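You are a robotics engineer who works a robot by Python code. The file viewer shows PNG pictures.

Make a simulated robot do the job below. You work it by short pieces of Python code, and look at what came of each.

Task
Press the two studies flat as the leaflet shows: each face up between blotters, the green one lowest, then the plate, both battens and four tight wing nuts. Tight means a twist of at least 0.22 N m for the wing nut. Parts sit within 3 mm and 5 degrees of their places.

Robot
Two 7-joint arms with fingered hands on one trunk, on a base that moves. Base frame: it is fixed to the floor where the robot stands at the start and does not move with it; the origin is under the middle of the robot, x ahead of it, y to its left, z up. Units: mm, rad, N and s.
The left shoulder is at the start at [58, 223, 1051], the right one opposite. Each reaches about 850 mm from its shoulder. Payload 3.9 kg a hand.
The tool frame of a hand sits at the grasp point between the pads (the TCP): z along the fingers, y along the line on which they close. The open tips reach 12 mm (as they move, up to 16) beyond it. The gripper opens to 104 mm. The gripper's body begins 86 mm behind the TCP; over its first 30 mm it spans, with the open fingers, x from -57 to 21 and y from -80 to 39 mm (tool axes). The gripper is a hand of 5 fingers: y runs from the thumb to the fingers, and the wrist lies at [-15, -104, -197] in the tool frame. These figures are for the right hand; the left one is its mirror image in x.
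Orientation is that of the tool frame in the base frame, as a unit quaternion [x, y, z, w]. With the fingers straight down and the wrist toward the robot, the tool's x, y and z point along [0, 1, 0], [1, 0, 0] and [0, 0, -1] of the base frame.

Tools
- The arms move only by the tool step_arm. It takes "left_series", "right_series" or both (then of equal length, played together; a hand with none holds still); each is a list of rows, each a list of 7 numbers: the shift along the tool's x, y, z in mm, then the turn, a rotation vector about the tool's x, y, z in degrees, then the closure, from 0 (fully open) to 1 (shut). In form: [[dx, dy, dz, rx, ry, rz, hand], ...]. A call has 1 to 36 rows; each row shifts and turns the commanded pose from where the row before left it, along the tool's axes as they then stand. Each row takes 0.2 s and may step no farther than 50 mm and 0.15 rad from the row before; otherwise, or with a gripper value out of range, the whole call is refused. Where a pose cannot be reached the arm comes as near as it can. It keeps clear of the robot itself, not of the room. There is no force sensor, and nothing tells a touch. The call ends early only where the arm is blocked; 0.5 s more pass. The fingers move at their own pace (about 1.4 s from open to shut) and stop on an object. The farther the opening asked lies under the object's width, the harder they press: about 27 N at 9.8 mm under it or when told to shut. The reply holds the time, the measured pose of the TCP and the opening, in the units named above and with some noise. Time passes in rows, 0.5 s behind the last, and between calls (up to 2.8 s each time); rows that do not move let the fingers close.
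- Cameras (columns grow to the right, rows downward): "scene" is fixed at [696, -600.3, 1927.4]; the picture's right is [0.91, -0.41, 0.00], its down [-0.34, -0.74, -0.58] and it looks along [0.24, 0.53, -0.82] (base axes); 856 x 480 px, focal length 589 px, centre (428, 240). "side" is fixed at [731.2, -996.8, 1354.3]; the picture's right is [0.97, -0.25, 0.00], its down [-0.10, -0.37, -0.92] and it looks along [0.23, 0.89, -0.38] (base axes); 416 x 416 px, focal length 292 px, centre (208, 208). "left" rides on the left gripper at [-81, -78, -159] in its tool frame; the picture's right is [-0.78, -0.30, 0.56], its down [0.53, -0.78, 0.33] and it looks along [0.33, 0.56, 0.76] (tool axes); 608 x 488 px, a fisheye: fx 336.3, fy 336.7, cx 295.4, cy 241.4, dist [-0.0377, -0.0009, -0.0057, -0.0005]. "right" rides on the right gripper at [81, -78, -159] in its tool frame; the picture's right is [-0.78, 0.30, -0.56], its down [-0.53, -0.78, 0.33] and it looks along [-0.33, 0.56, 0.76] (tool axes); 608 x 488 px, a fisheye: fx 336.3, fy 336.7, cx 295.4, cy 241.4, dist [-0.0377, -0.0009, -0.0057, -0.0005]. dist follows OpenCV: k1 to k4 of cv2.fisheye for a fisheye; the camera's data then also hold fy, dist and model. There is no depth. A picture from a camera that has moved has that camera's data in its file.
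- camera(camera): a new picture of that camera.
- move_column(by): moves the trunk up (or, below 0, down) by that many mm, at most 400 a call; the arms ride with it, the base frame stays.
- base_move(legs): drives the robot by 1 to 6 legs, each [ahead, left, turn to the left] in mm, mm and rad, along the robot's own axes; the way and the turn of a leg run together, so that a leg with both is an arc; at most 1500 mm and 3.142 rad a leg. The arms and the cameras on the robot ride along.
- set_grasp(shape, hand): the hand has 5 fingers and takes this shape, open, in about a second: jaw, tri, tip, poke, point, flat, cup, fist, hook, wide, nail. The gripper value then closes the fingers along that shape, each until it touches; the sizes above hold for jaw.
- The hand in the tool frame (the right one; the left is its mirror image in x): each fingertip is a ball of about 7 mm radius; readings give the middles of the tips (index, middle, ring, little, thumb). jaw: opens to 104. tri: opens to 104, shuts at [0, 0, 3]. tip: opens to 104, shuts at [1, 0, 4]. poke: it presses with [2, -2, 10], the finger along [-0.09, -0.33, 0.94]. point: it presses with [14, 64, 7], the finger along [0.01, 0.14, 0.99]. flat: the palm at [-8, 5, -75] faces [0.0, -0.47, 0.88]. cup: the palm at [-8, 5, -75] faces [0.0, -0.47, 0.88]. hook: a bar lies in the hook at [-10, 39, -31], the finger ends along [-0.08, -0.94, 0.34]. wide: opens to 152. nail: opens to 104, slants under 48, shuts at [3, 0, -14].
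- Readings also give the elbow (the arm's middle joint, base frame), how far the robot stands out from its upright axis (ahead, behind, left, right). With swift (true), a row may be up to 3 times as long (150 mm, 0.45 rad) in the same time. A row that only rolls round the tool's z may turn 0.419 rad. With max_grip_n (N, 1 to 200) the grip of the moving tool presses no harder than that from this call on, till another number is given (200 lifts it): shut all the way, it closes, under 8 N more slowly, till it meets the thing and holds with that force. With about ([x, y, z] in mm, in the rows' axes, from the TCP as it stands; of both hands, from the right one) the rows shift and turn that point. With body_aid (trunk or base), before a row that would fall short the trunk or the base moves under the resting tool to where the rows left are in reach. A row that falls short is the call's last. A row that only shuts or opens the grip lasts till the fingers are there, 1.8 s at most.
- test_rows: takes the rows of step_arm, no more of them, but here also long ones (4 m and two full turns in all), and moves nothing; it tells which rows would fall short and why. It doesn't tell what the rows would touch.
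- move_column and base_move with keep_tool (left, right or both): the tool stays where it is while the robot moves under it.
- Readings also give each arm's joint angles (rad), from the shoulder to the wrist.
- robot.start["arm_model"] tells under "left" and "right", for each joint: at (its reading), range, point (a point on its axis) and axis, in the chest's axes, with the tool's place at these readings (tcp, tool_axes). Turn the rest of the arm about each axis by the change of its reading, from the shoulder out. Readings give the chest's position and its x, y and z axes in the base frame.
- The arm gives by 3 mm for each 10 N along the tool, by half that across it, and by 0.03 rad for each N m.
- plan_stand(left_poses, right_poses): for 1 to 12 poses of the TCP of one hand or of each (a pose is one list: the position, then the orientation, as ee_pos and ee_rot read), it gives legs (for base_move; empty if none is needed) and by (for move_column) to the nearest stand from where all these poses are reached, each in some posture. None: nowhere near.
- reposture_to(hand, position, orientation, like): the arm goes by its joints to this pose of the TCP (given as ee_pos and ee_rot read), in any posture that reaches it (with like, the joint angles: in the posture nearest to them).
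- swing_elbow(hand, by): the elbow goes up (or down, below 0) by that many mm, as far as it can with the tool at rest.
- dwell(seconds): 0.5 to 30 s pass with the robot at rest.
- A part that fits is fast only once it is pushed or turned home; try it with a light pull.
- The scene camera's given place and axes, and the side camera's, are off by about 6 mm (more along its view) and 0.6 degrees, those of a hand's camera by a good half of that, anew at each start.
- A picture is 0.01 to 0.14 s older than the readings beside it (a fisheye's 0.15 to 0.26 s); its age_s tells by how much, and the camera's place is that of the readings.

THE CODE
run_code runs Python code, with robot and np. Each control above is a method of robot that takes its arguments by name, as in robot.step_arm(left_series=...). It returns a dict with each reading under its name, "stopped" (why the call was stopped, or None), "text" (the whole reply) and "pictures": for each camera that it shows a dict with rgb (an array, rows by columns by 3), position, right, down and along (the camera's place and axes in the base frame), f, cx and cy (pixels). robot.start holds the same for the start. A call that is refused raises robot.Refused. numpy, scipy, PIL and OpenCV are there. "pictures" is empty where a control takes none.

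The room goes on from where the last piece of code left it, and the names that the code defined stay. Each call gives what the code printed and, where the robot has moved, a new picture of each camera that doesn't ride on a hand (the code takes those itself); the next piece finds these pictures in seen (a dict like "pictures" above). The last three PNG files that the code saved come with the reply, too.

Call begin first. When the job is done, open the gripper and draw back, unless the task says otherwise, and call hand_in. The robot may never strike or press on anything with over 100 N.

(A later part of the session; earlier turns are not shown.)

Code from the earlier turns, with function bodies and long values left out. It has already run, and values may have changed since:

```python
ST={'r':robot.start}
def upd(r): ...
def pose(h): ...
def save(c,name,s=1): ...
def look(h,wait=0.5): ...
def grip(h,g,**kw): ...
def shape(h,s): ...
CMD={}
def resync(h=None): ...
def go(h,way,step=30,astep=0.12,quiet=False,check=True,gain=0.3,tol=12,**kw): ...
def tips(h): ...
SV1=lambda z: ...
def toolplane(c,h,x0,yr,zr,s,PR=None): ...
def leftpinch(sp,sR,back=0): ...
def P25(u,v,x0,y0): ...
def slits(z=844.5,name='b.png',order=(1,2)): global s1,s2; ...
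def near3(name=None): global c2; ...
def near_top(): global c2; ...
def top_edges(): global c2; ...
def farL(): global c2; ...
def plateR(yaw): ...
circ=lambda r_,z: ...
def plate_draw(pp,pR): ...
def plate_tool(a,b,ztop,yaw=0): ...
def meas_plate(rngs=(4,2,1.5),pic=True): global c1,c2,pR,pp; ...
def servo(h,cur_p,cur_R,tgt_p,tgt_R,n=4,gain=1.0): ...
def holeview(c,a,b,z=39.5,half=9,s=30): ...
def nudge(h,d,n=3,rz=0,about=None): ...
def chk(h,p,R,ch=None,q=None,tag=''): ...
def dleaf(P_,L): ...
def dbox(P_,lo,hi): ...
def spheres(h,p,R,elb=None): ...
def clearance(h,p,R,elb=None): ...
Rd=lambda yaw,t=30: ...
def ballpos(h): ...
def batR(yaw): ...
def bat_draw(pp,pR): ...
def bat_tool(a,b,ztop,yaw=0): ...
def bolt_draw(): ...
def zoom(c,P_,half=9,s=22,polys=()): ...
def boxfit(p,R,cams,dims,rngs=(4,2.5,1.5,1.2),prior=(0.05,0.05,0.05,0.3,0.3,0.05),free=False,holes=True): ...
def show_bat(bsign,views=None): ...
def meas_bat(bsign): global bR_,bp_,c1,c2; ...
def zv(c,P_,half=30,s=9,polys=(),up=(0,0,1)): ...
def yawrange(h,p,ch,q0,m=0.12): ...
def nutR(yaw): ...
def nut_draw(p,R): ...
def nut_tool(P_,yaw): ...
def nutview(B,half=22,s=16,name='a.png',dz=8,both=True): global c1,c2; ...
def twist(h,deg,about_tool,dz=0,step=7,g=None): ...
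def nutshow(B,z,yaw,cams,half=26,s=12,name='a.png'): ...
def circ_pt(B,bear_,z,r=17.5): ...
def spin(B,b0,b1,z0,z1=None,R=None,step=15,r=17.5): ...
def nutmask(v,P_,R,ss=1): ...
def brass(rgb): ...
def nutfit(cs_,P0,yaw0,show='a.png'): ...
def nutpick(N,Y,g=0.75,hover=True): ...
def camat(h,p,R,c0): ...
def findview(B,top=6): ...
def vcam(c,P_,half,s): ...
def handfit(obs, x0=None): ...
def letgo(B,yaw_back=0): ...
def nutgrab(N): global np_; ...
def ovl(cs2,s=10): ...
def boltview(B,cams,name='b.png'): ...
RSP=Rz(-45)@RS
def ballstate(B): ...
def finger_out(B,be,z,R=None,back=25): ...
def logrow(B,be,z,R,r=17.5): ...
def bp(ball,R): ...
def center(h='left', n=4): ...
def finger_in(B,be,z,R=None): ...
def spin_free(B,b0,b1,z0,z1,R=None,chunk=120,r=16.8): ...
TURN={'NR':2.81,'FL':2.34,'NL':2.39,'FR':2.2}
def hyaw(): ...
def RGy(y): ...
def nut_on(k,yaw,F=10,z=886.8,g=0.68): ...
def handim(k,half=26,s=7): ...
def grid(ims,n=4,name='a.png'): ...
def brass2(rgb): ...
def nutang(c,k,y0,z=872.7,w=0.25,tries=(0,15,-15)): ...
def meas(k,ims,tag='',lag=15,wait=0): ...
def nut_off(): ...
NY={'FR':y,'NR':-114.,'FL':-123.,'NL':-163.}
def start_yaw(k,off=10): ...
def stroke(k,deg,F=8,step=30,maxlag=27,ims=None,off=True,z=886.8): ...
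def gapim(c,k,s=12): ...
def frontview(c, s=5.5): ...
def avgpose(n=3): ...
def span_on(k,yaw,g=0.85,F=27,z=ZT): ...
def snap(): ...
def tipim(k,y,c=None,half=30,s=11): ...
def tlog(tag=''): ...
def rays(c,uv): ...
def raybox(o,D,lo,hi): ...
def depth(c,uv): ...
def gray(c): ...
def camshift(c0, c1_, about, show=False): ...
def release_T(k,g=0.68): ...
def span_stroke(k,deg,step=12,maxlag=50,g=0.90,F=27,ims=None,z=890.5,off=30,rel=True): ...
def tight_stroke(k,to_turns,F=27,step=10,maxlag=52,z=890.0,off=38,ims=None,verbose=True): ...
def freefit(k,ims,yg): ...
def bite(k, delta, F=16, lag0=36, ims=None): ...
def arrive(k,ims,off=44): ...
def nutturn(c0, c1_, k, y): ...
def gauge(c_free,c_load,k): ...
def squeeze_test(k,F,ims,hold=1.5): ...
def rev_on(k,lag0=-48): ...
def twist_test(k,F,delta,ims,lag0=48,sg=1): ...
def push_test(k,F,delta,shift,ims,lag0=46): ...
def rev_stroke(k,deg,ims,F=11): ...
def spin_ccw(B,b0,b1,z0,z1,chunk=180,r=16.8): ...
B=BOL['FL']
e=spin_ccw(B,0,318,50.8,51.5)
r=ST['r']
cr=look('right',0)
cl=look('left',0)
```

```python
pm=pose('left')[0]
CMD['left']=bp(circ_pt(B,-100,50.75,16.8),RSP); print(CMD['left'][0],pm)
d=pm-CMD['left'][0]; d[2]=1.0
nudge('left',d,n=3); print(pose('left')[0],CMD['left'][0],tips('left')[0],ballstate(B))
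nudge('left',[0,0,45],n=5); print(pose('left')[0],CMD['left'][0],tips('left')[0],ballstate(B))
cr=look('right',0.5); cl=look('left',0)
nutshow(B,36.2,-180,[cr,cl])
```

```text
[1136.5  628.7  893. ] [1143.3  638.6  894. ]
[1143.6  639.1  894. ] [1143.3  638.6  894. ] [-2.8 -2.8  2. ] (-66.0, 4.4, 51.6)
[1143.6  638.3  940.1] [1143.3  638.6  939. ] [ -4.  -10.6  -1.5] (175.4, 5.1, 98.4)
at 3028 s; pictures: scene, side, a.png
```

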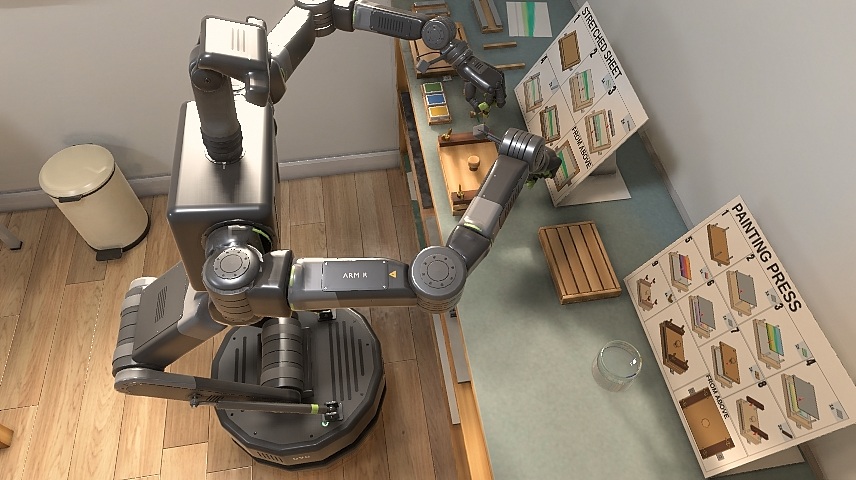

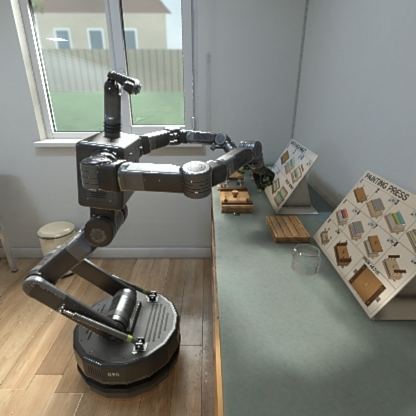

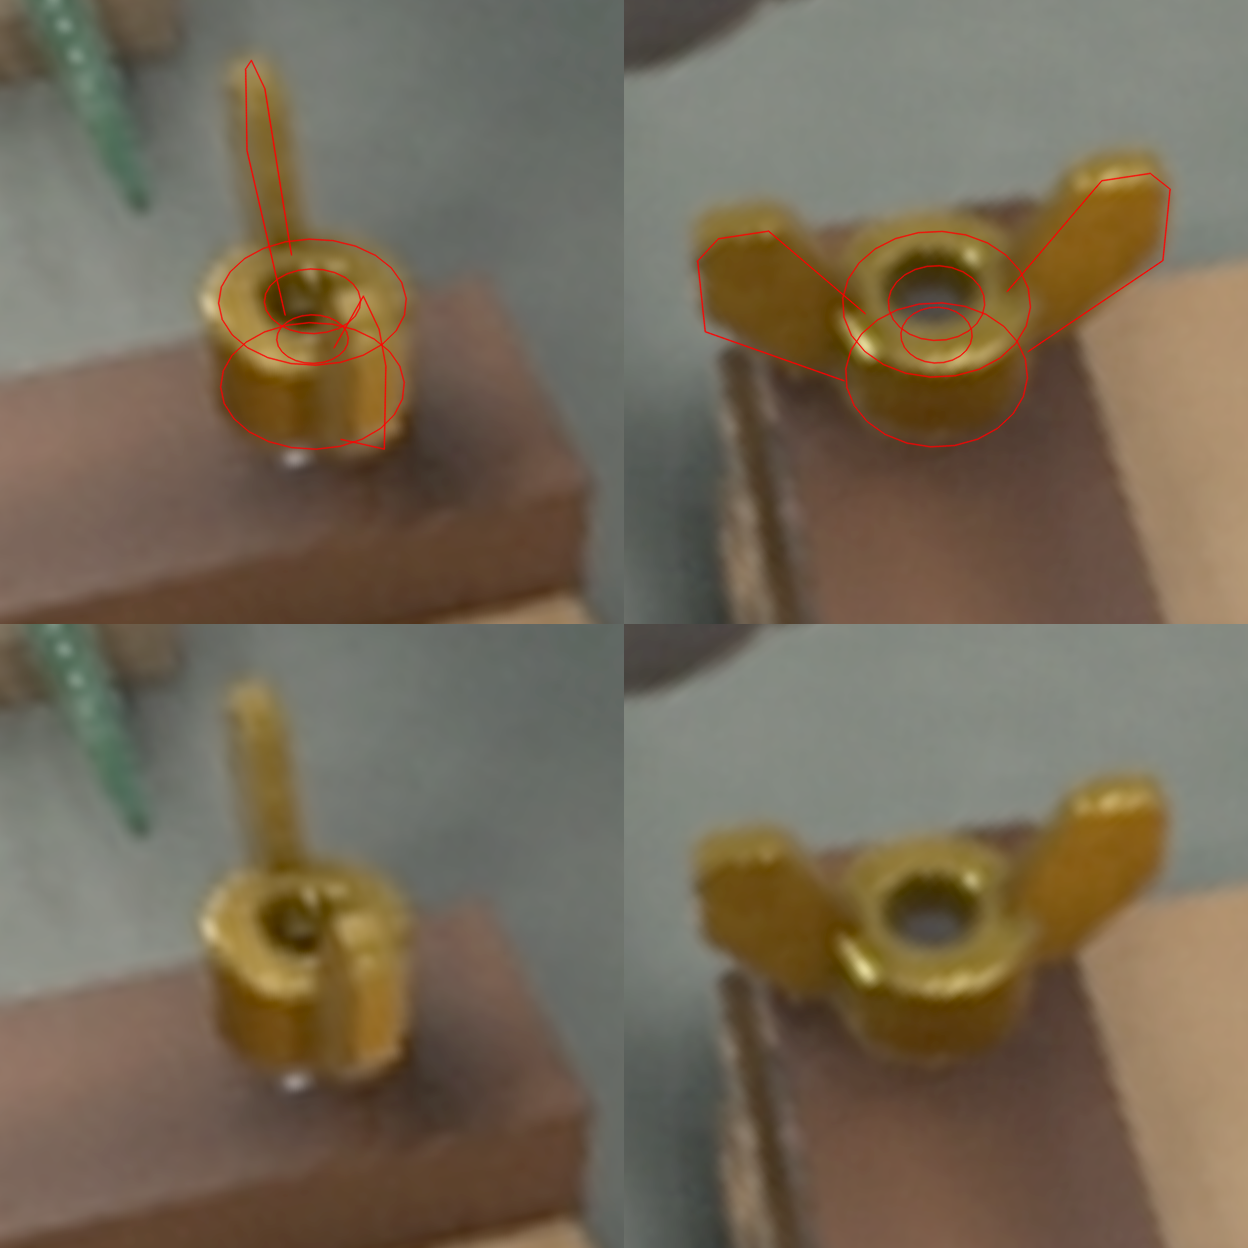

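```python
TURN['FL']=0.72; NY['FL']=-180.
nudge('left',[0,8,30],n=3); print(tips('left').tolist(),ST['r']['left_opening'])
upd(robot.dwell(seconds=1.0)); print(tips('left').tolist())
shape('left','poke'); print(tips('left').tolist(),ST['r']['left_opening'])
upd(robot.dwell(seconds=1.0)); print(tips('left').tolist(),ST['r']['left_opening'])
grip('left',1.0,max_grip_n=200); print(tips('left').tolist(),ST['r']['left_opening'])
upd(robot.dwell(seconds=1.0)); print(tips('left').tolist(),ST['r']['left_opening'])
nudge('left',[0,0,3],n=3); print(tips('left').tolist(),ST['r']['left_opening'])
upd(robot.dwell(seconds=2.0)); print(tips('left').tolist(),ST['r']['left_opening'])
```

```text
[[-4.0, -10.6, -1.5], [8.9, -3.5, -46.9], [24.6, -6.9, -55.3], [36.9, -8.8, -62.1], [-15.4, 6.1, -38.5]] 0.2
[[-4.0, -10.6, -1.5], [8.9, -3.5, -46.9], [24.6, -6.9, -55.3], [36.9, -8.8, -62.1], [-15.4, 6.1, -38.5]]
[[-4.0, -10.6, -1.5], [8.9, -3.5, -46.9], [24.6, -6.9, -55.3], [36.9, -8.8, -62.1], [-15.4, 6.1, -38.5]] 0.2
[[-4.0, -10.6, -1.5], [8.9, -3.5, -46.9], [24.6, -6.9, -55.3], [36.9, -8.8, -62.1], [-15.4, 6.1, -38.5]] 0.2
[[-4.0, -10.6, -1.5], [8.9, -3.5, -46.9], [24.6, -6.9, -55.3], [36.9, -8.8, -62.1], [-15.4, 6.1, -38.5]] 0.2
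[[-4.0, -10.6, -1.5], [8.9, -3.5, -46.9], [24.6, -6.9, -55.3], [36.9, -8.8, -62.1], [-15.4, 6.1, -38.5]] 0.2
[[-4.0, -10.6, -1.5], [8.9, -3.5, -46.9], [24.6, -6.9, -55.3], [36.9, -8.8, -62.1], [-15.4, 6.1, -38.5]] 0.2
[[-4.0, -10.6, -1.5], [8.9, -3.5, -46.9], [24.6, -6.9, -55.3], [36.9, -8.8, -62.1], [-15.4, 6.1, -38.5]] 0.2
at 3036 s; pictures: scene, side
```

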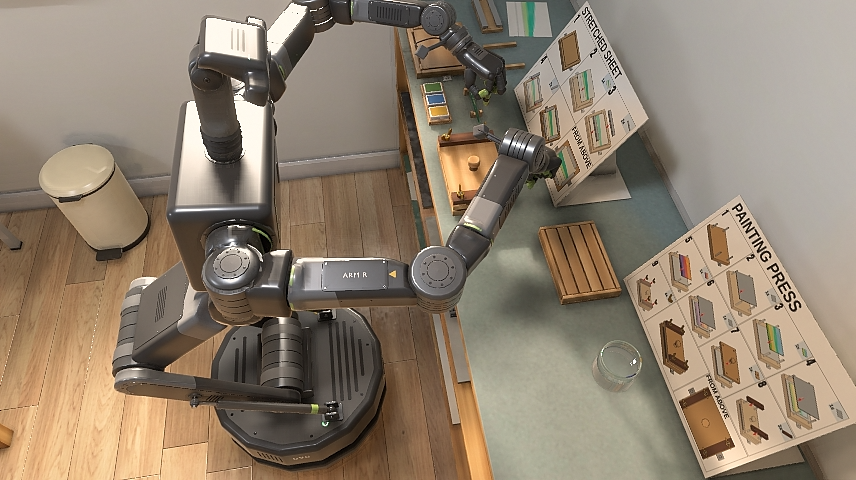

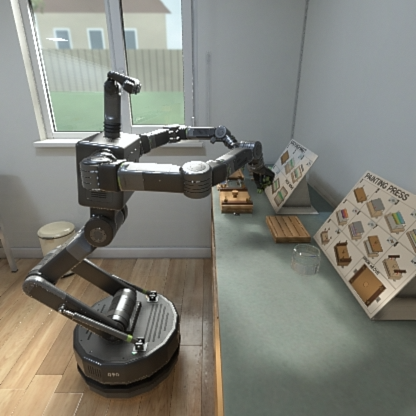

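```python
grip('left',0.0); print(tips('left').tolist(),ST['r']['left_opening'])
shape('left','tri'); print(tips('left').tolist(),ST['r']['left_opening'])
shape('left','poke'); print(tips('left').tolist(),ST['r']['left_opening'])
upd(robot.dwell(seconds=1.0)); print(tips('left').tolist(),ST['r']['left_opening'])
grip('left',1.0,max_grip_n=200); print(tips('left').tolist(),ST['r']['left_opening'])
upd(robot.dwell(seconds=1.0)); print(tips('left').tolist(),ST['r']['left_opening'])
```

```text
[[-4.0, -10.6, -1.5], [8.9, -3.5, -46.9], [24.6, -6.9, -55.3], [36.9, -8.8, -62.1], [-15.4, 6.1, -38.5]] 0.2
[[-7.9, 54.1, 4.8], [8.6, 53.7, 3.5], [24.6, -6.9, -55.3], [36.9, -8.8, -62.1], [-0.8, -56.4, 1.8]] 94.9
[[-1.2, 6.8, 5.1], [8.3, -2.8, -44.8], [24.8, -7.1, -52.5], [38.1, -8.3, -56.2], [-8.8, 0.8, -38.8]] 0.0
[[-1.7, 1.3, 3.0], [9.4, -4.1, -46.9], [25.2, -6.5, -55.0], [37.3, -8.2, -62.5], [-6.1, -2.9, -41.0]] 0.0
[[-1.7, 1.3, 3.0], [9.4, -4.1, -46.9], [25.2, -6.5, -55.0], [37.3, -8.2, -62.5], [-6.1, -2.9, -41.0]] 0.0
[[-1.7, 1.3, 3.0], [9.4, -4.1, -46.9], [25.2, -6.5, -55.0], [37.3, -8.2, -62.5], [-6.1, -2.9, -41.0]] 0.0
at 3047 s; pictures: scene, side
```

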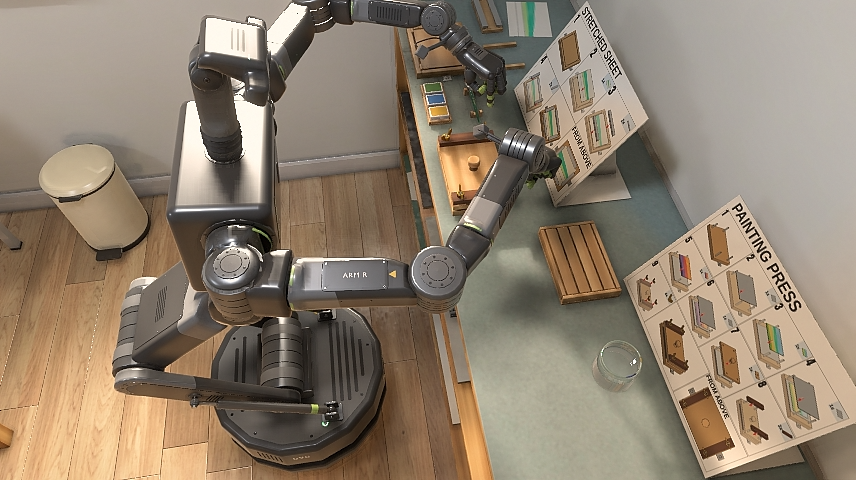

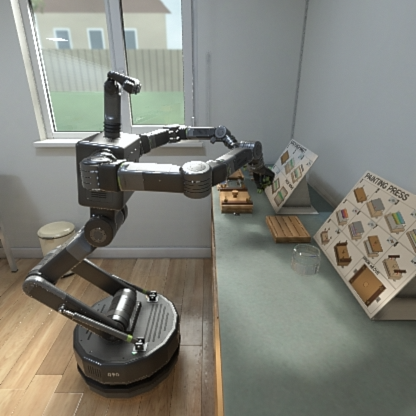

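```python
TIP0=tips('left')[0].copy(); print(TIP0)
def spin_safe(B,b0,b1,z0,z1,chunk=60,r=16.8):
    n=int(np.ceil(abs(b1-b0)/chunk))
    for j in range(n):
        s,e=b0+(b1-b0)*j/n,b0+(b1-b0)*(j+1)/n
        spin(B,s,e,z0+(z1-z0)*j/n,z0+(z1-z0)*(j+1)/n,R=RSP,r=r); st=ballstate(B); er=pose('left')[0]-CMD['left'][0]; lag=(st[0]-e+180)%360-180
        print(round(e),st,er,'lag %.0f'%lag,tips('left')[0])
        if np.linalg.norm(er)>3.5 or st[1]<13 or abs(lag)>35: print('STOP'); return e,False
    return b1,True
go('left',[bp(circ_pt(B,0,100),RSP)],gain=0); print(ballstate(B),tips('left')[0])
finger_in(B,0,51)
st=ballstate(B); assert abs(st[0])<12 and st[1]>15
e,ok=spin_safe(B,0,-240,51,50.6)
cr=look('right',0.5); save(zv(cr,B+[0,0,8],half=40,s=8),'a.png')
```

```text
[-1.7  1.3  3. ]
left at [1157.1  643.5  941.5] err [ 1.5 -1.8 -0.4] aerr [ 0.5 -0.1 -0.3] open 0.0
(-5.5, 19.1, 99.6) [-1.7  1.3  3. ]
in (-3.0, 17.9, 51.4) [-0.4 -1.4 -1.1]
-60 (-55.6, 16.0, 51.6) [0.7 1.3 0.7] lag 4 [-1.7  1.3  3. ]
-120 (-118.0, 18.0, 51.5) [-0.1 -1.3  0.7] lag 2 [-1.7  1.3  3. ]
-180 (-178.0, 20.6, 51.1) [-2.7 -1.2  0.7] lag 2 [-2.1  0.1  2.9]
-240 (126.4, 20.2, 52.1) [-0.1  0.5  1.5] lag 6 [-3.3 -1.8  1.9]
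at 3057 s; pictures: scene, side, a.png
```

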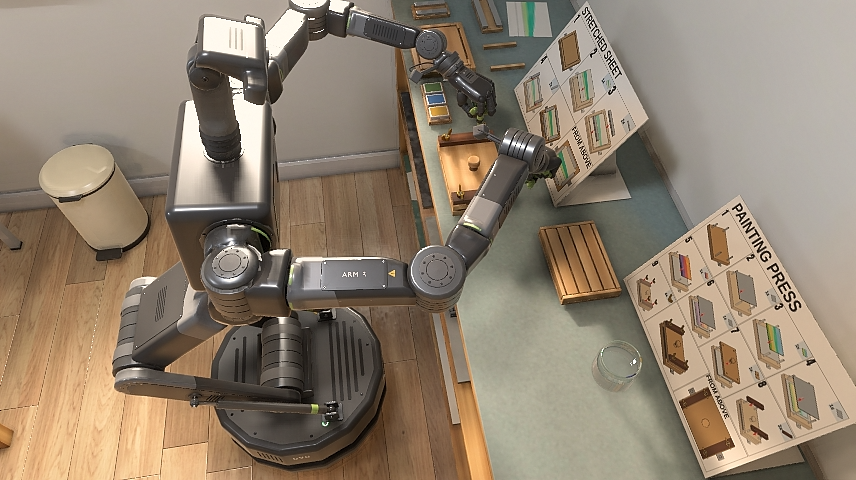

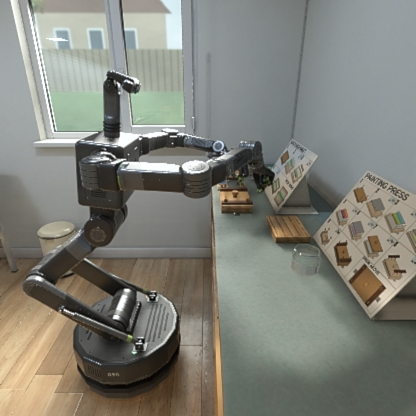

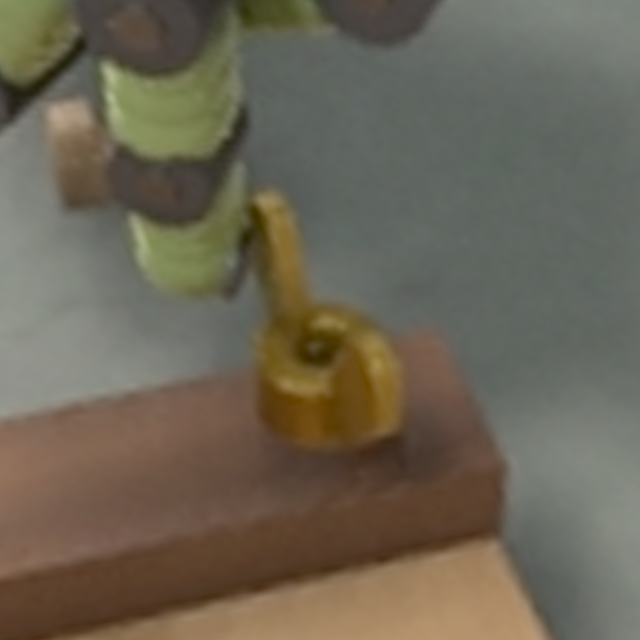

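```python
def spin_safe(B,b0,b1,z0,z1,chunk=60,r=16.8):
    global TIP0
    n=int(np.ceil(abs(b1-b0)/chunk))
    for j in range(n):
        TIP0=0.5*TIP0+0.5*tips('left')[0]
        s,e=b0+(b1-b0)*j/n,b0+(b1-b0)*(j+1)/n
        spin(B,s,e,z0+(z1-z0)*j/n,z0+(z1-z0)*(j+1)/n,R=RSP,r=r); st=ballstate(B); er=pose('left')[0]-CMD['left'][0]; lag=(st[0]-e+180)%360-180
        print(round(e),st,er,'lag %.0f'%lag,tips('left')[0])
        if np.linalg.norm(er)>3.8 or st[1]<13 or abs(lag)>35: print('STOP'); return e,False
    return b1,True
e,ok=spin_safe(B,-240,-1020,50.3,48.3)
cr=look('right',0.5); save(zv(cr,B+[0,0,8],half=40,s=8),'a.png')
```

```text
-300 (60.1, 17.8, 51.2) [-0.9  1.1  1.6] lag 0 [-1.7  0.7  3.3]
-360 (3.8, 19.0, 51.6) [1.5 1.4 1.8] lag 4 [-1.7  0.7  3.3]
-420 (-55.0, 18.2, 51.7) [-0.1  0.8  1. ] lag 5 [-1.2  2.9  3.1]
-480 (-104.0, 16.7, 52.2) [1.2 0.3 1.6] lag 16 [-0.7  5.4  3.5]
-540 (175.9, 19.7, 49.7) [-1.2  1.   1.5] lag -4 [-2.   1.7  4. ]
-600 (122.9, 17.7, 50.2) [ 0.1 -0.2  0.9] lag 3 [-2.1  1.3  3.3]
-660 (65.5, 17.6, 50.5) [-1.2  1.7  1.5] lag 6 [-1.9  2.1  3.8]
-720 (9.1, 17.4, 51.3) [-0.2  2.9  2. ] lag 9 [-1.6  2.6  3.6]
-780 (-53.8, 19.2, 52.7) [0.8 0.6 3. ] lag 6 [-1.3  5.   3.8]
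-840 (-127.9, 16.5, 50.0) [-0.   0.5  2.5] lag -8 [-2.   1.4  4.3]
-900 (178.0, 17.2, 51.1) [0.5 0.1 3.1] lag -2 [-2.   1.4  4.3]
-960 (121.5, 18.7, 50.9) [-1.1  0.7  1.6] lag 2 [-1.6  1.6  3.1]
-1020 (63.6, 17.1, 50.6) [-0.6  0.5  1.8] lag 4 [-1.6  1.6  3.1]
at 3074 s; pictures: scene, side, a.png
```

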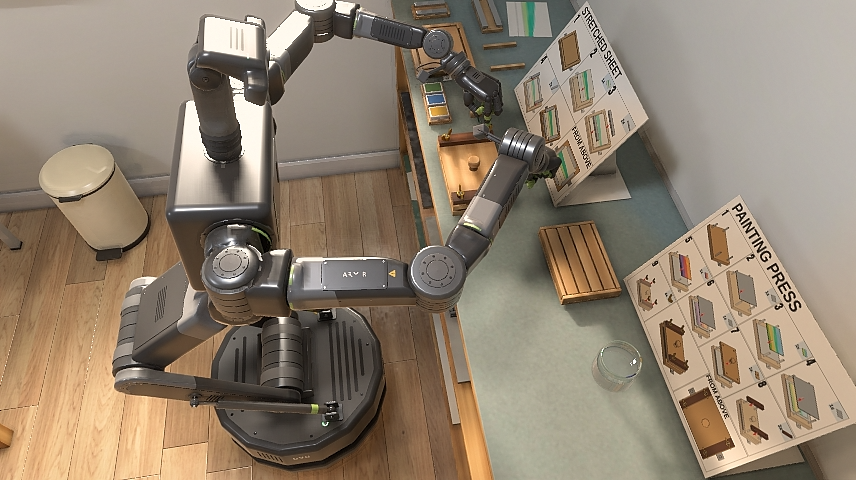

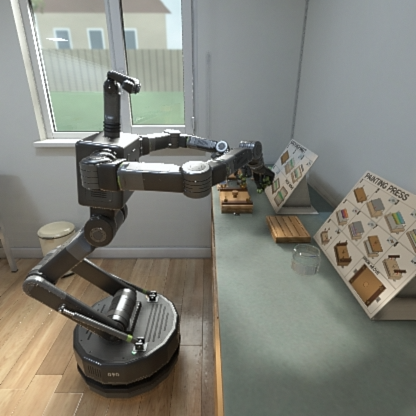

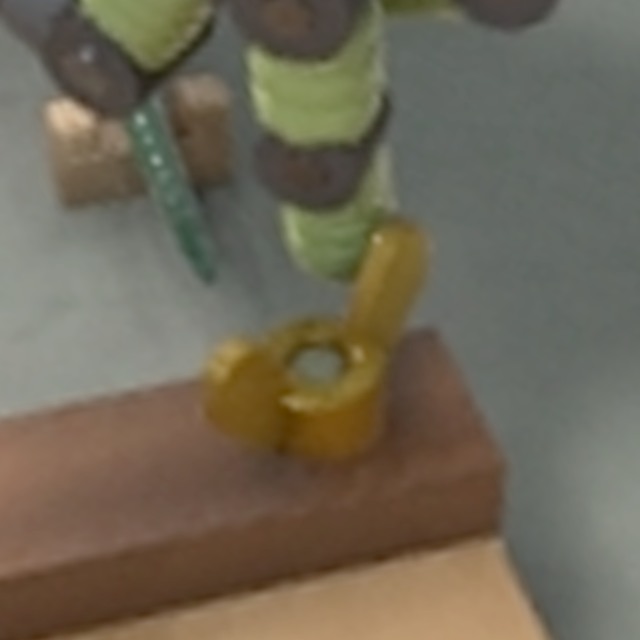

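```python
finger_out(B,e,50,back=40)
cr=look('right',0.5); cl=look('left',0)
nutshow(B,37-1.25*3.37,-52,[cr,cl]); print(tips('left')[0],pose('left')[0]-CMD['left'][0])
```

```text
[-2.3  1.1  2.6] [-1.1  1.5  1.3]
at 3076 s; pictures: scene, side, a.png
```

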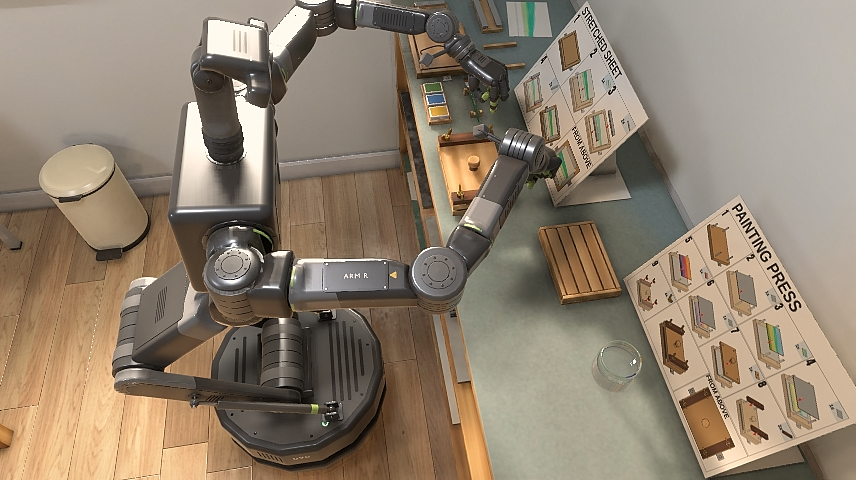

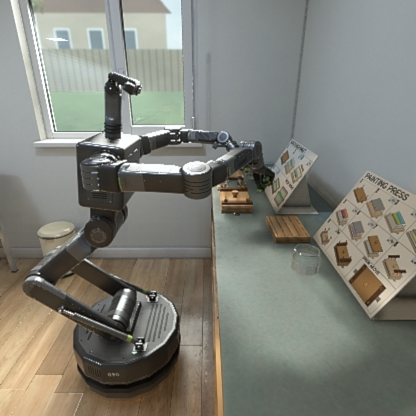

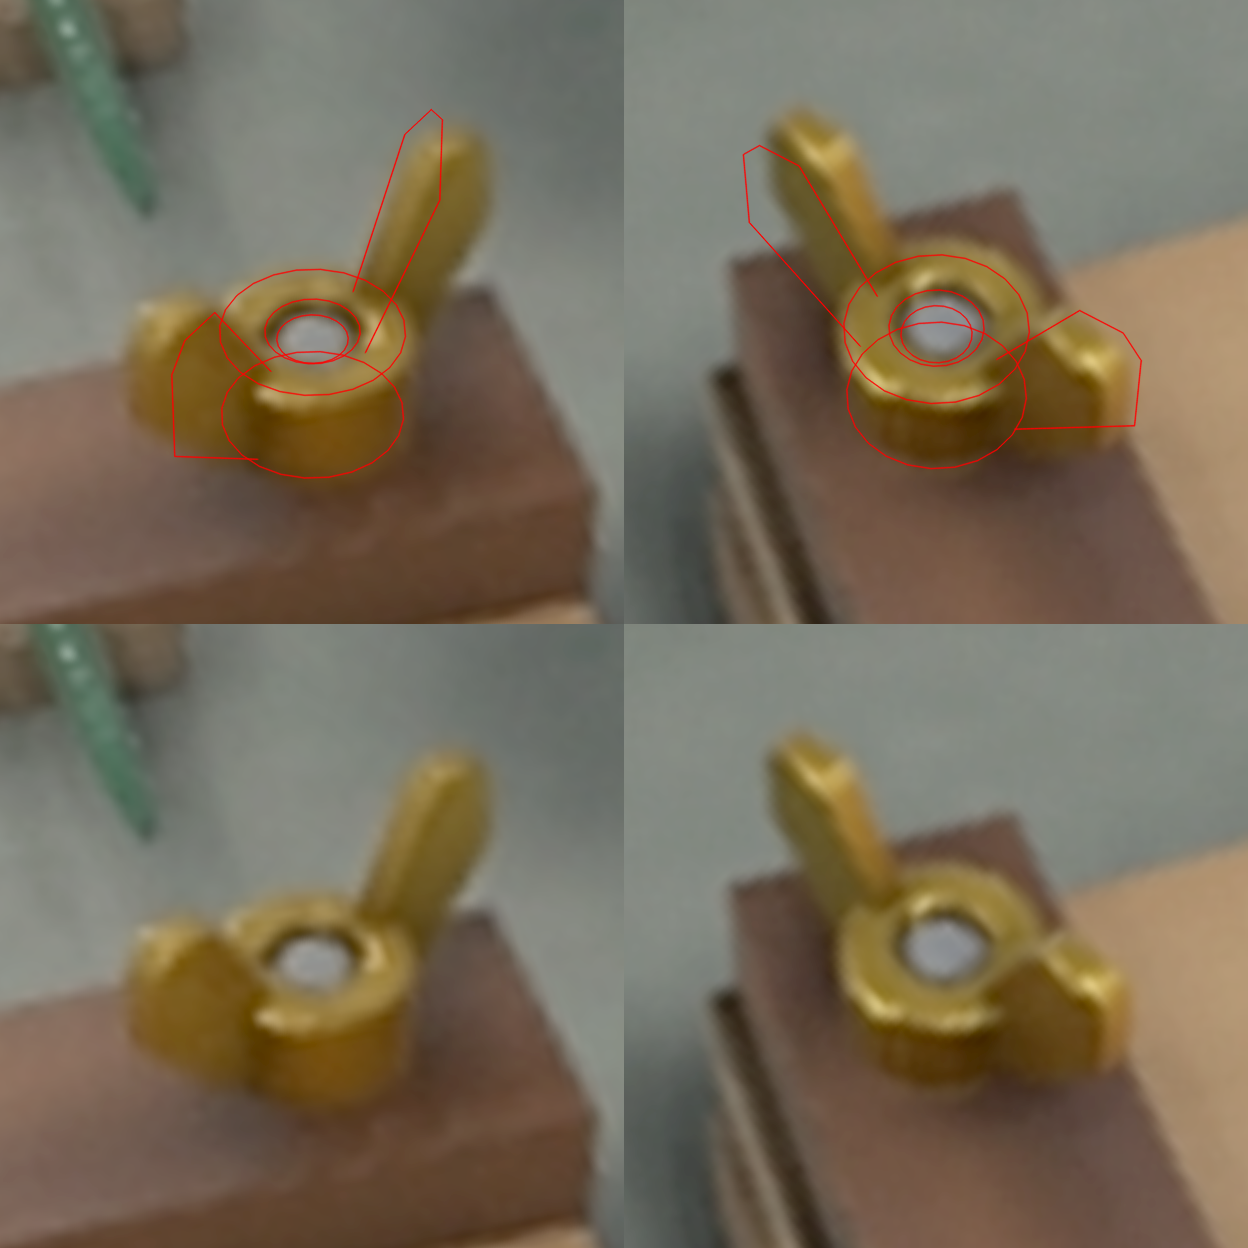

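```python
TURN['FL']=3.39; NY['FL']=-61.
go('left',[(np.array([1138.5,655.,970.]),RGy(0))],gain=0)
shape('left','tri'); grip('left',0.68,max_grip_n=10); resync('left'); print(tips('left')[[0,1,4]].tolist())
go('left',[(np.array([1138.5,642.5,945.]),RGy(0))],gain=0)
print(start_yaw('FL'))
ims=stroke('FL',60,F=8,z=887.0)
grid(ims)
```

```text
left at [1138.   657.   972.8] err [-0.5  2.   2.8] aerr [-0.5 -0.   0.4] open 0.0
[[-8.6, 24.0, 3.9], [9.1, 23.3, 3.7], [-0.2, -24.2, 2.6]]
left at [1139.   646.7  943.5] err [ 0.5  4.2 -1.5] aerr [ 0.1  0.1 -0.3] open 32.2
-71.0
on FL [ 0.4  1.2 -0.4] [-0.2  1.3  0.4]
FL nut -66.9 lag 4.1 | err [ 0.3  0.9 -0.3] az -0.00 [[-9.4, 10.2], [0.3, -13.0]]
FL nut -86.1 lag 14.9 | err [-0.1 -0.5 -0.4] az -0.14 [[-9.4, 10.2], [-1.3, -13.8]]
FL nut -103.7 lag 13.3 | err [ 0.1 -0.3 -0.4] az 0.11 [[-9.4, 10.2], [-1.3, -13.8]]
FL turns 3.51 yaw -103.7
at 3094 s; pictures: scene, side, a.png
```

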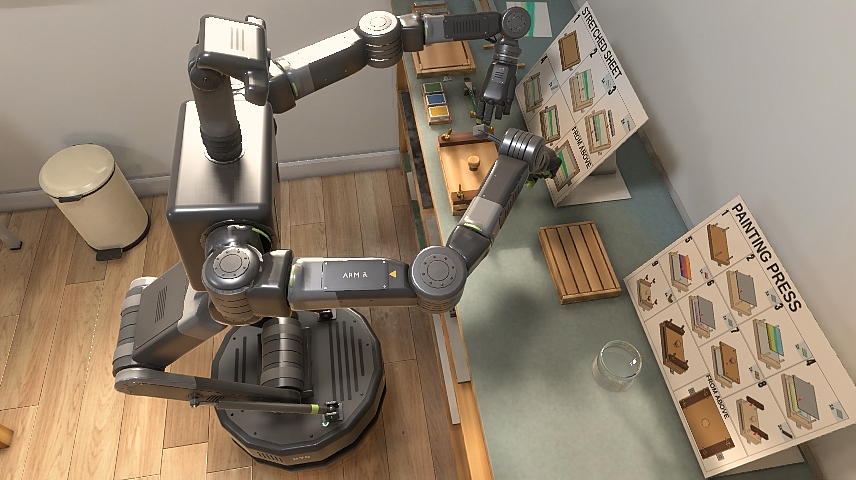

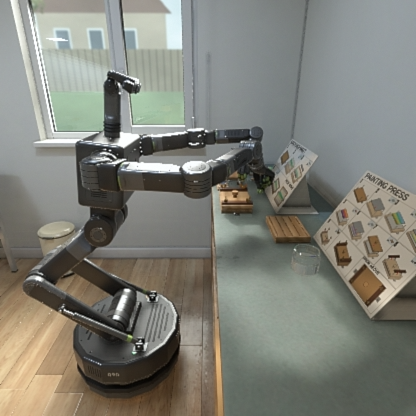

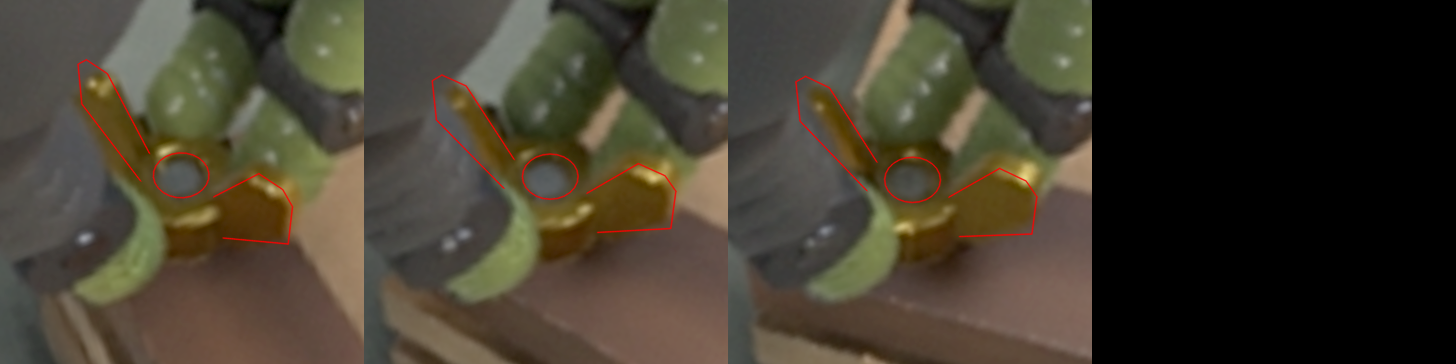

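```python
print(start_yaw('FL'))
ims=stroke('FL',175,F=8,z=886.6)
grid(ims)
```

```text
66.30577843033365
on FL [-2.2  0.4  0.3] [ 0.3 -0.1  0.8]
FL nut 76.7 lag 10.3 | err [-2.3  0.7  0.8] az 0.11 [[-9.4, 11.7], [0.3, -14.1]]
FL nut 57.2 lag 20.9 | err [-1.1  0.5 -0.2] az -0.02 [[-9.6, 11.1], [0.1, -13.2]]
FL nut 23.6 lag 17.3 | err [-0.   0.6  0.2] az -0.13 [[-9.6, 11.1], [0.7, -13.2]]
FL nut -6.0 lag 17.7 | err [0.8 0.8 0.2] az -0.28 [[-9.6, 11.1], [0.7, -13.2]]
FL nut -34.1 lag 19.6 | err [0.7 1.4 0.7] az -0.00 [[-9.6, 11.1], [0.1, -12.7]]
FL nut -64.7 lag 19.0 | err [ 2.1 -0.3  1.2] az -0.04 [[-9.6, 11.1], [0.1, -12.7]]
FL nut -94.9 lag 18.8 | err [ 1.2 -1.7  1.4] az -0.21 [[-9.0, 8.9], [-0.3, -12.6]]
FL nut -98.6 lag 18.4 | err [ 1.2 -1.6  1.5] az 0.12 [[-9.0, 8.9], [-0.1, -13.2]]
FL turns 3.99 yaw -98.6
at 3116 s; pictures: scene, side, a.png
```

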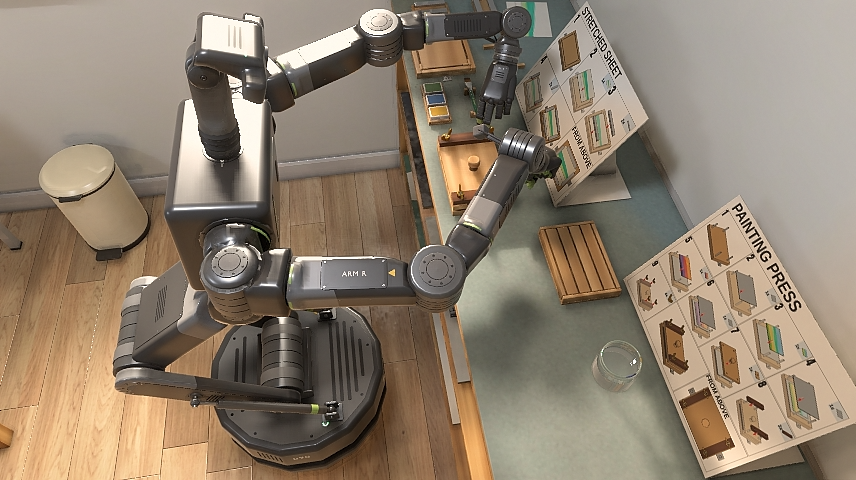

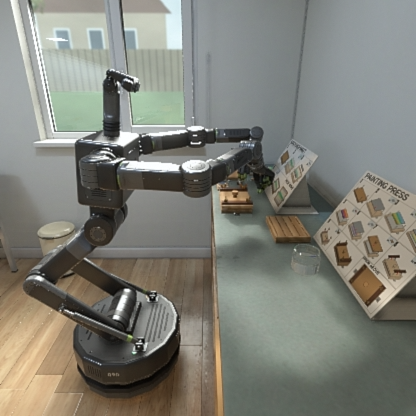

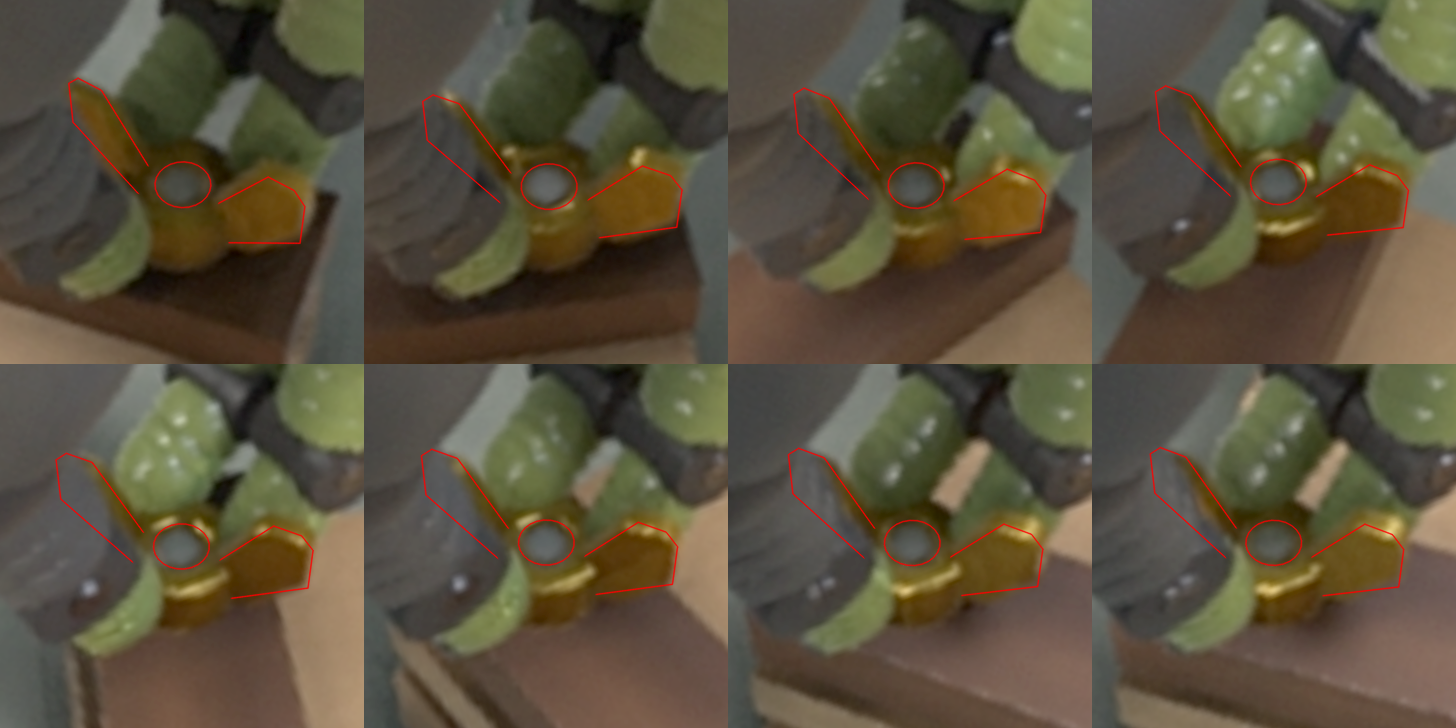

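```python
print(start_yaw('FL',30))
ims=span_stroke('FL',110,step=15)
grid(ims)
```

```text
51.41713612053175
FL nut 84.8 lag 33.4 | err [-1.2  0.1 -0.9] az 0.04 [[-9.1, 12.3], [0.0, -12.6]]
FL nut 73.2 lag 36.8 | err [-1.3  0.3  0.3] az -0.04 [[-9.1, 12.3], [-1.1, -13.3]]
FL nut 57.6 lag 36.2 | err [-0.5 -0.6  0.5] az -0.32 [[-8.4, 13.1], [-0.8, -14.4]]
FL nut 40.5 lag 34.1 | err [-0.6 -0.6 -1.2] az 0.08 [[-9.1, 11.9], [-0.4, -13.9]]
FL nut 27.3 lag 35.9 | err [ 0.2 -0.1 -1.7] az 0.01 [[-9.1, 11.9], [-1.3, -14.0]]
FL nut 7.9 lag 31.5 | err [ 0.7  0.5 -0.2] az -0.25 [[-9.1, 11.9], [0.0, -12.9]]
FL nut -6.7 lag 31.9 | err [-0.4 -1.7  0.2] az -0.22 [[-9.1, 11.9], [-0.4, -13.7]]
FL nut -19.8 lag 33.7 | err [ 1.4 -1.4 -1. ] az -0.35 [[-9.1, 11.9], [-0.4, -14.9]]
FL nut -32.7 lag 35.8 | err [ 0.1 -1.5 -0.1] az -0.13 [[-8.6, 12.2], [-0.7, -13.1]]
  GAUGE FL: F [ 0.9 -1.8  0.7] M [-0.007, 0.004, 0.023] -> twist 0.016 N m (n 224, res 0.09) tips [[-9.0, 12.4, 4.3], [8.1, 9.7, 3.2], [-0.7, -13.1, 2.7]]
FL free nut -33.2 lag 35.4 | err [-0.3 -0.9 -0.3] az -0.02 [[-9.0, 24.1], [0.2, -24.8]]
FL turns 4.31 yaw -33.2
at 3139 s; pictures: scene, side, a.png
```

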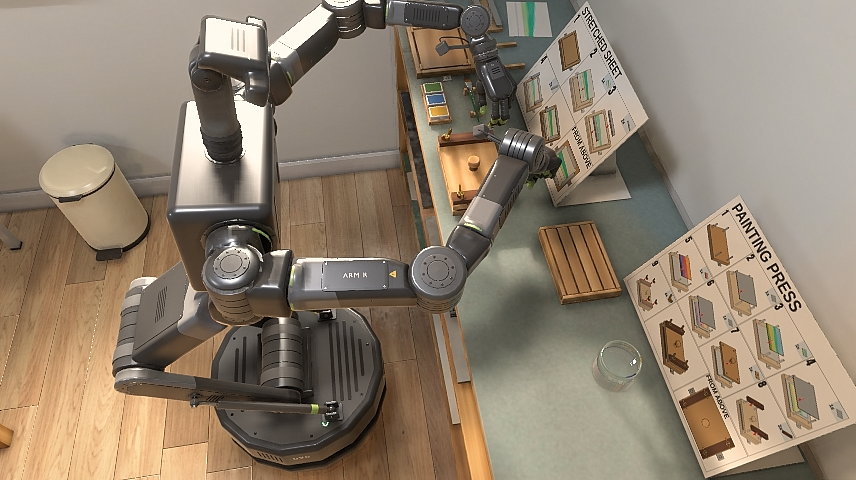

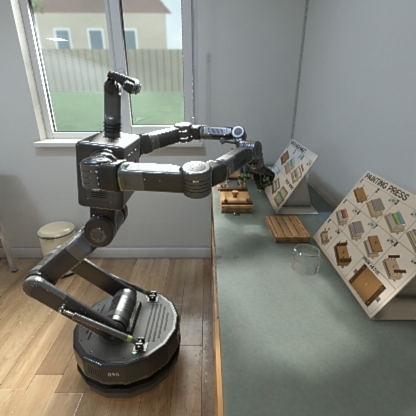

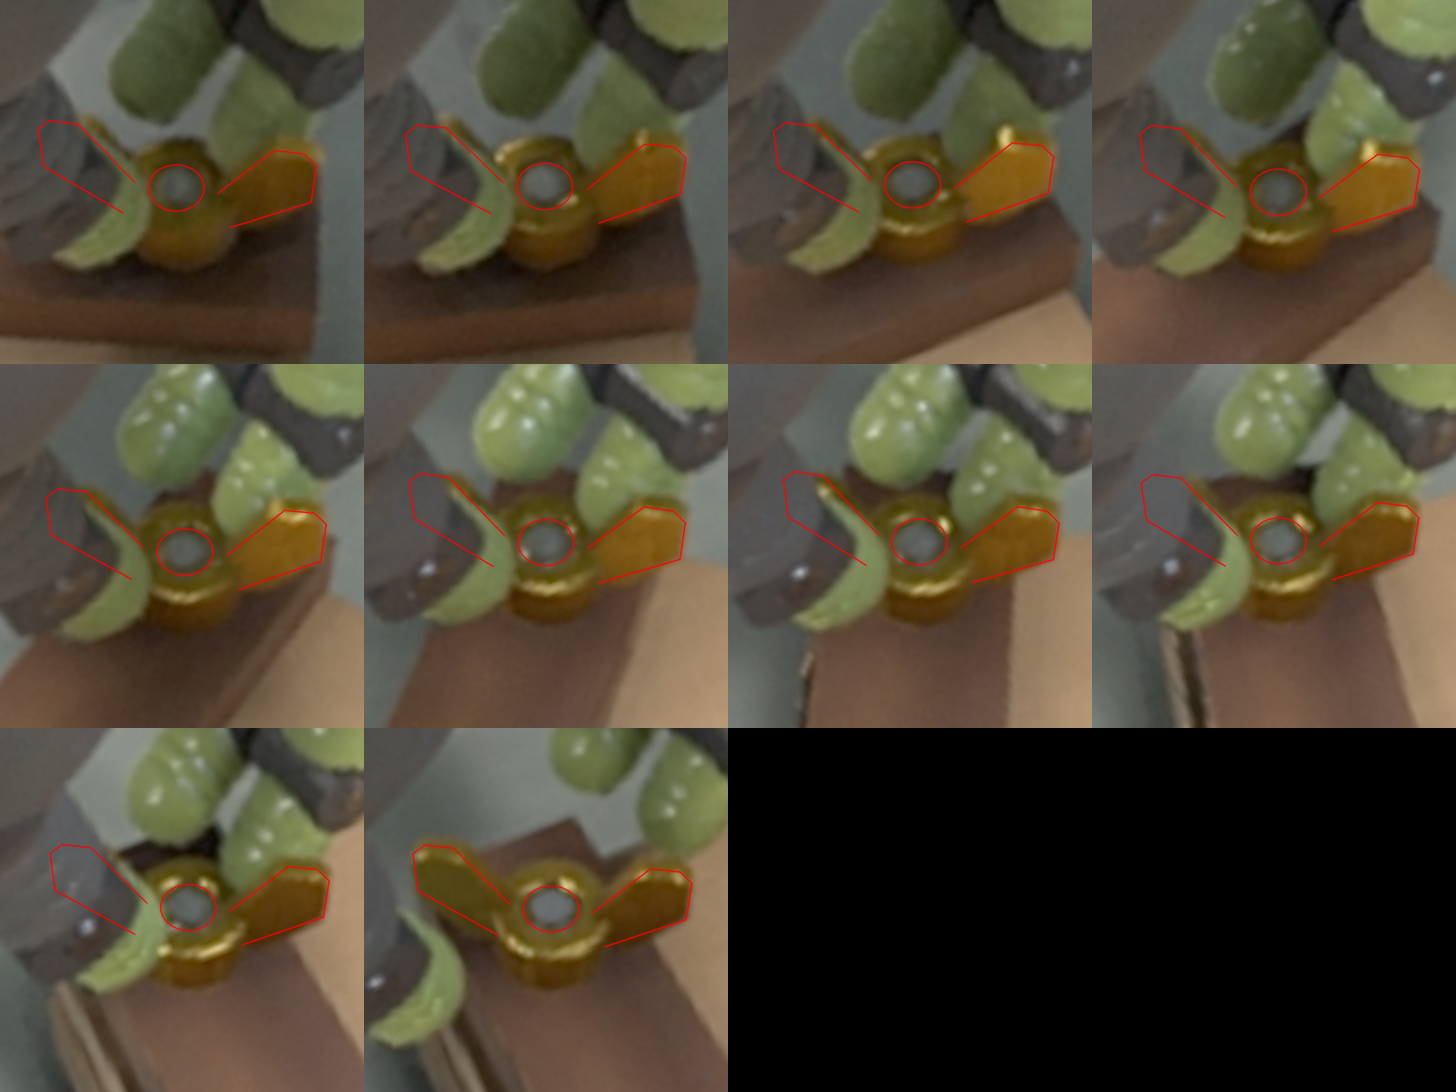

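```python
print(start_yaw('FL',30))
ims=span_stroke('FL',50,step=15)
print(start_yaw('FL',30))
ims2=span_stroke('FL',36,step=12)
grid(ims+ims2)
```

```text
-63.18732747434171
FL nut -35.2 lag 28.0 | err [-1.1  2.7  0.9] az 0.34 [[-8.8, 12.4], [-0.5, -8.8]]
FL nut -41.3 lag 36.9 | err [ 0.8  0.1 -0.2] az 0.19 [[-7.9, 13.0], [-1.6, -14.5]]
FL nut -49.2 lag 44.0 | err [ 0.4 -0.1  0.5] az 0.45 [[-7.4, 13.9], [-1.6, -14.5]]
FL nut -61.9 lag 46.3 | err [-0.2  0.7  0.1] az 0.03 [[-7.4, 13.9], [-1.6, -14.5]]
FL nut -71.3 lag 45.7 | err [2.1 0.3 0.4] az 0.36 [[-9.9, 14.4], [-2.3, -13.5]]
  GAUGE FL: F [ 2.3 -2.1  0.5] M [-0.011, -0.012, 0.098] -> twist 0.090 N m (n 252, res 0.10) tips [[-7.6, 15.3, 4.5], [9.2, 9.5, 3.4], [-2.3, -13.1, 3.3]]
FL free nut -67.2 lag 49.8 | err [ 1.1  1.  -0.6] az -0.00 [[-8.7, 24.6], [0.1, -25.1]]
FL turns 4.41 yaw -67.2
82.77741794769058
FL nut 110.1 lag 27.3 | err [ 1.9 -0.9  1. ] az 0.06 [[-8.4, 8.3], [-2.0, -7.9]]
FL nut 108.6 lag 37.9 | err [-1.  -0.5  1.2] az 0.13 [[-7.4, 9.3], [-3.1, -13.3]]
FL nut 105.4 lag 46.6 | err [-1.6  0.5  0.6] az -0.09 [[-7.4, 9.3], [-3.6, -14.7]]
FL nut 97.7 lag 50.9 | err [-0.2  1.2  1.9] az 0.43 [[-8.0, 10.2], [-4.6, -14.7]]
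resists
  GAUGE FL: F [-3.7  0.3  4.2] M [0.056, 0.018, 0.1] -> twist 0.115 N m (n 158, res 0.09) tips [[-8.0, 10.2, 3.9], [8.7, 10.1, 3.4], [-4.6, -14.7, 3.0]]
FL free nut 100.5 lag 53.7 | err [-0.7  1.4 -0.2] az 0.27 [[-9.0, 24.3], [0.3, -23.8]]
FL turns 4.44 yaw 100.5
at 3173 s; pictures: scene, side, a.png
```

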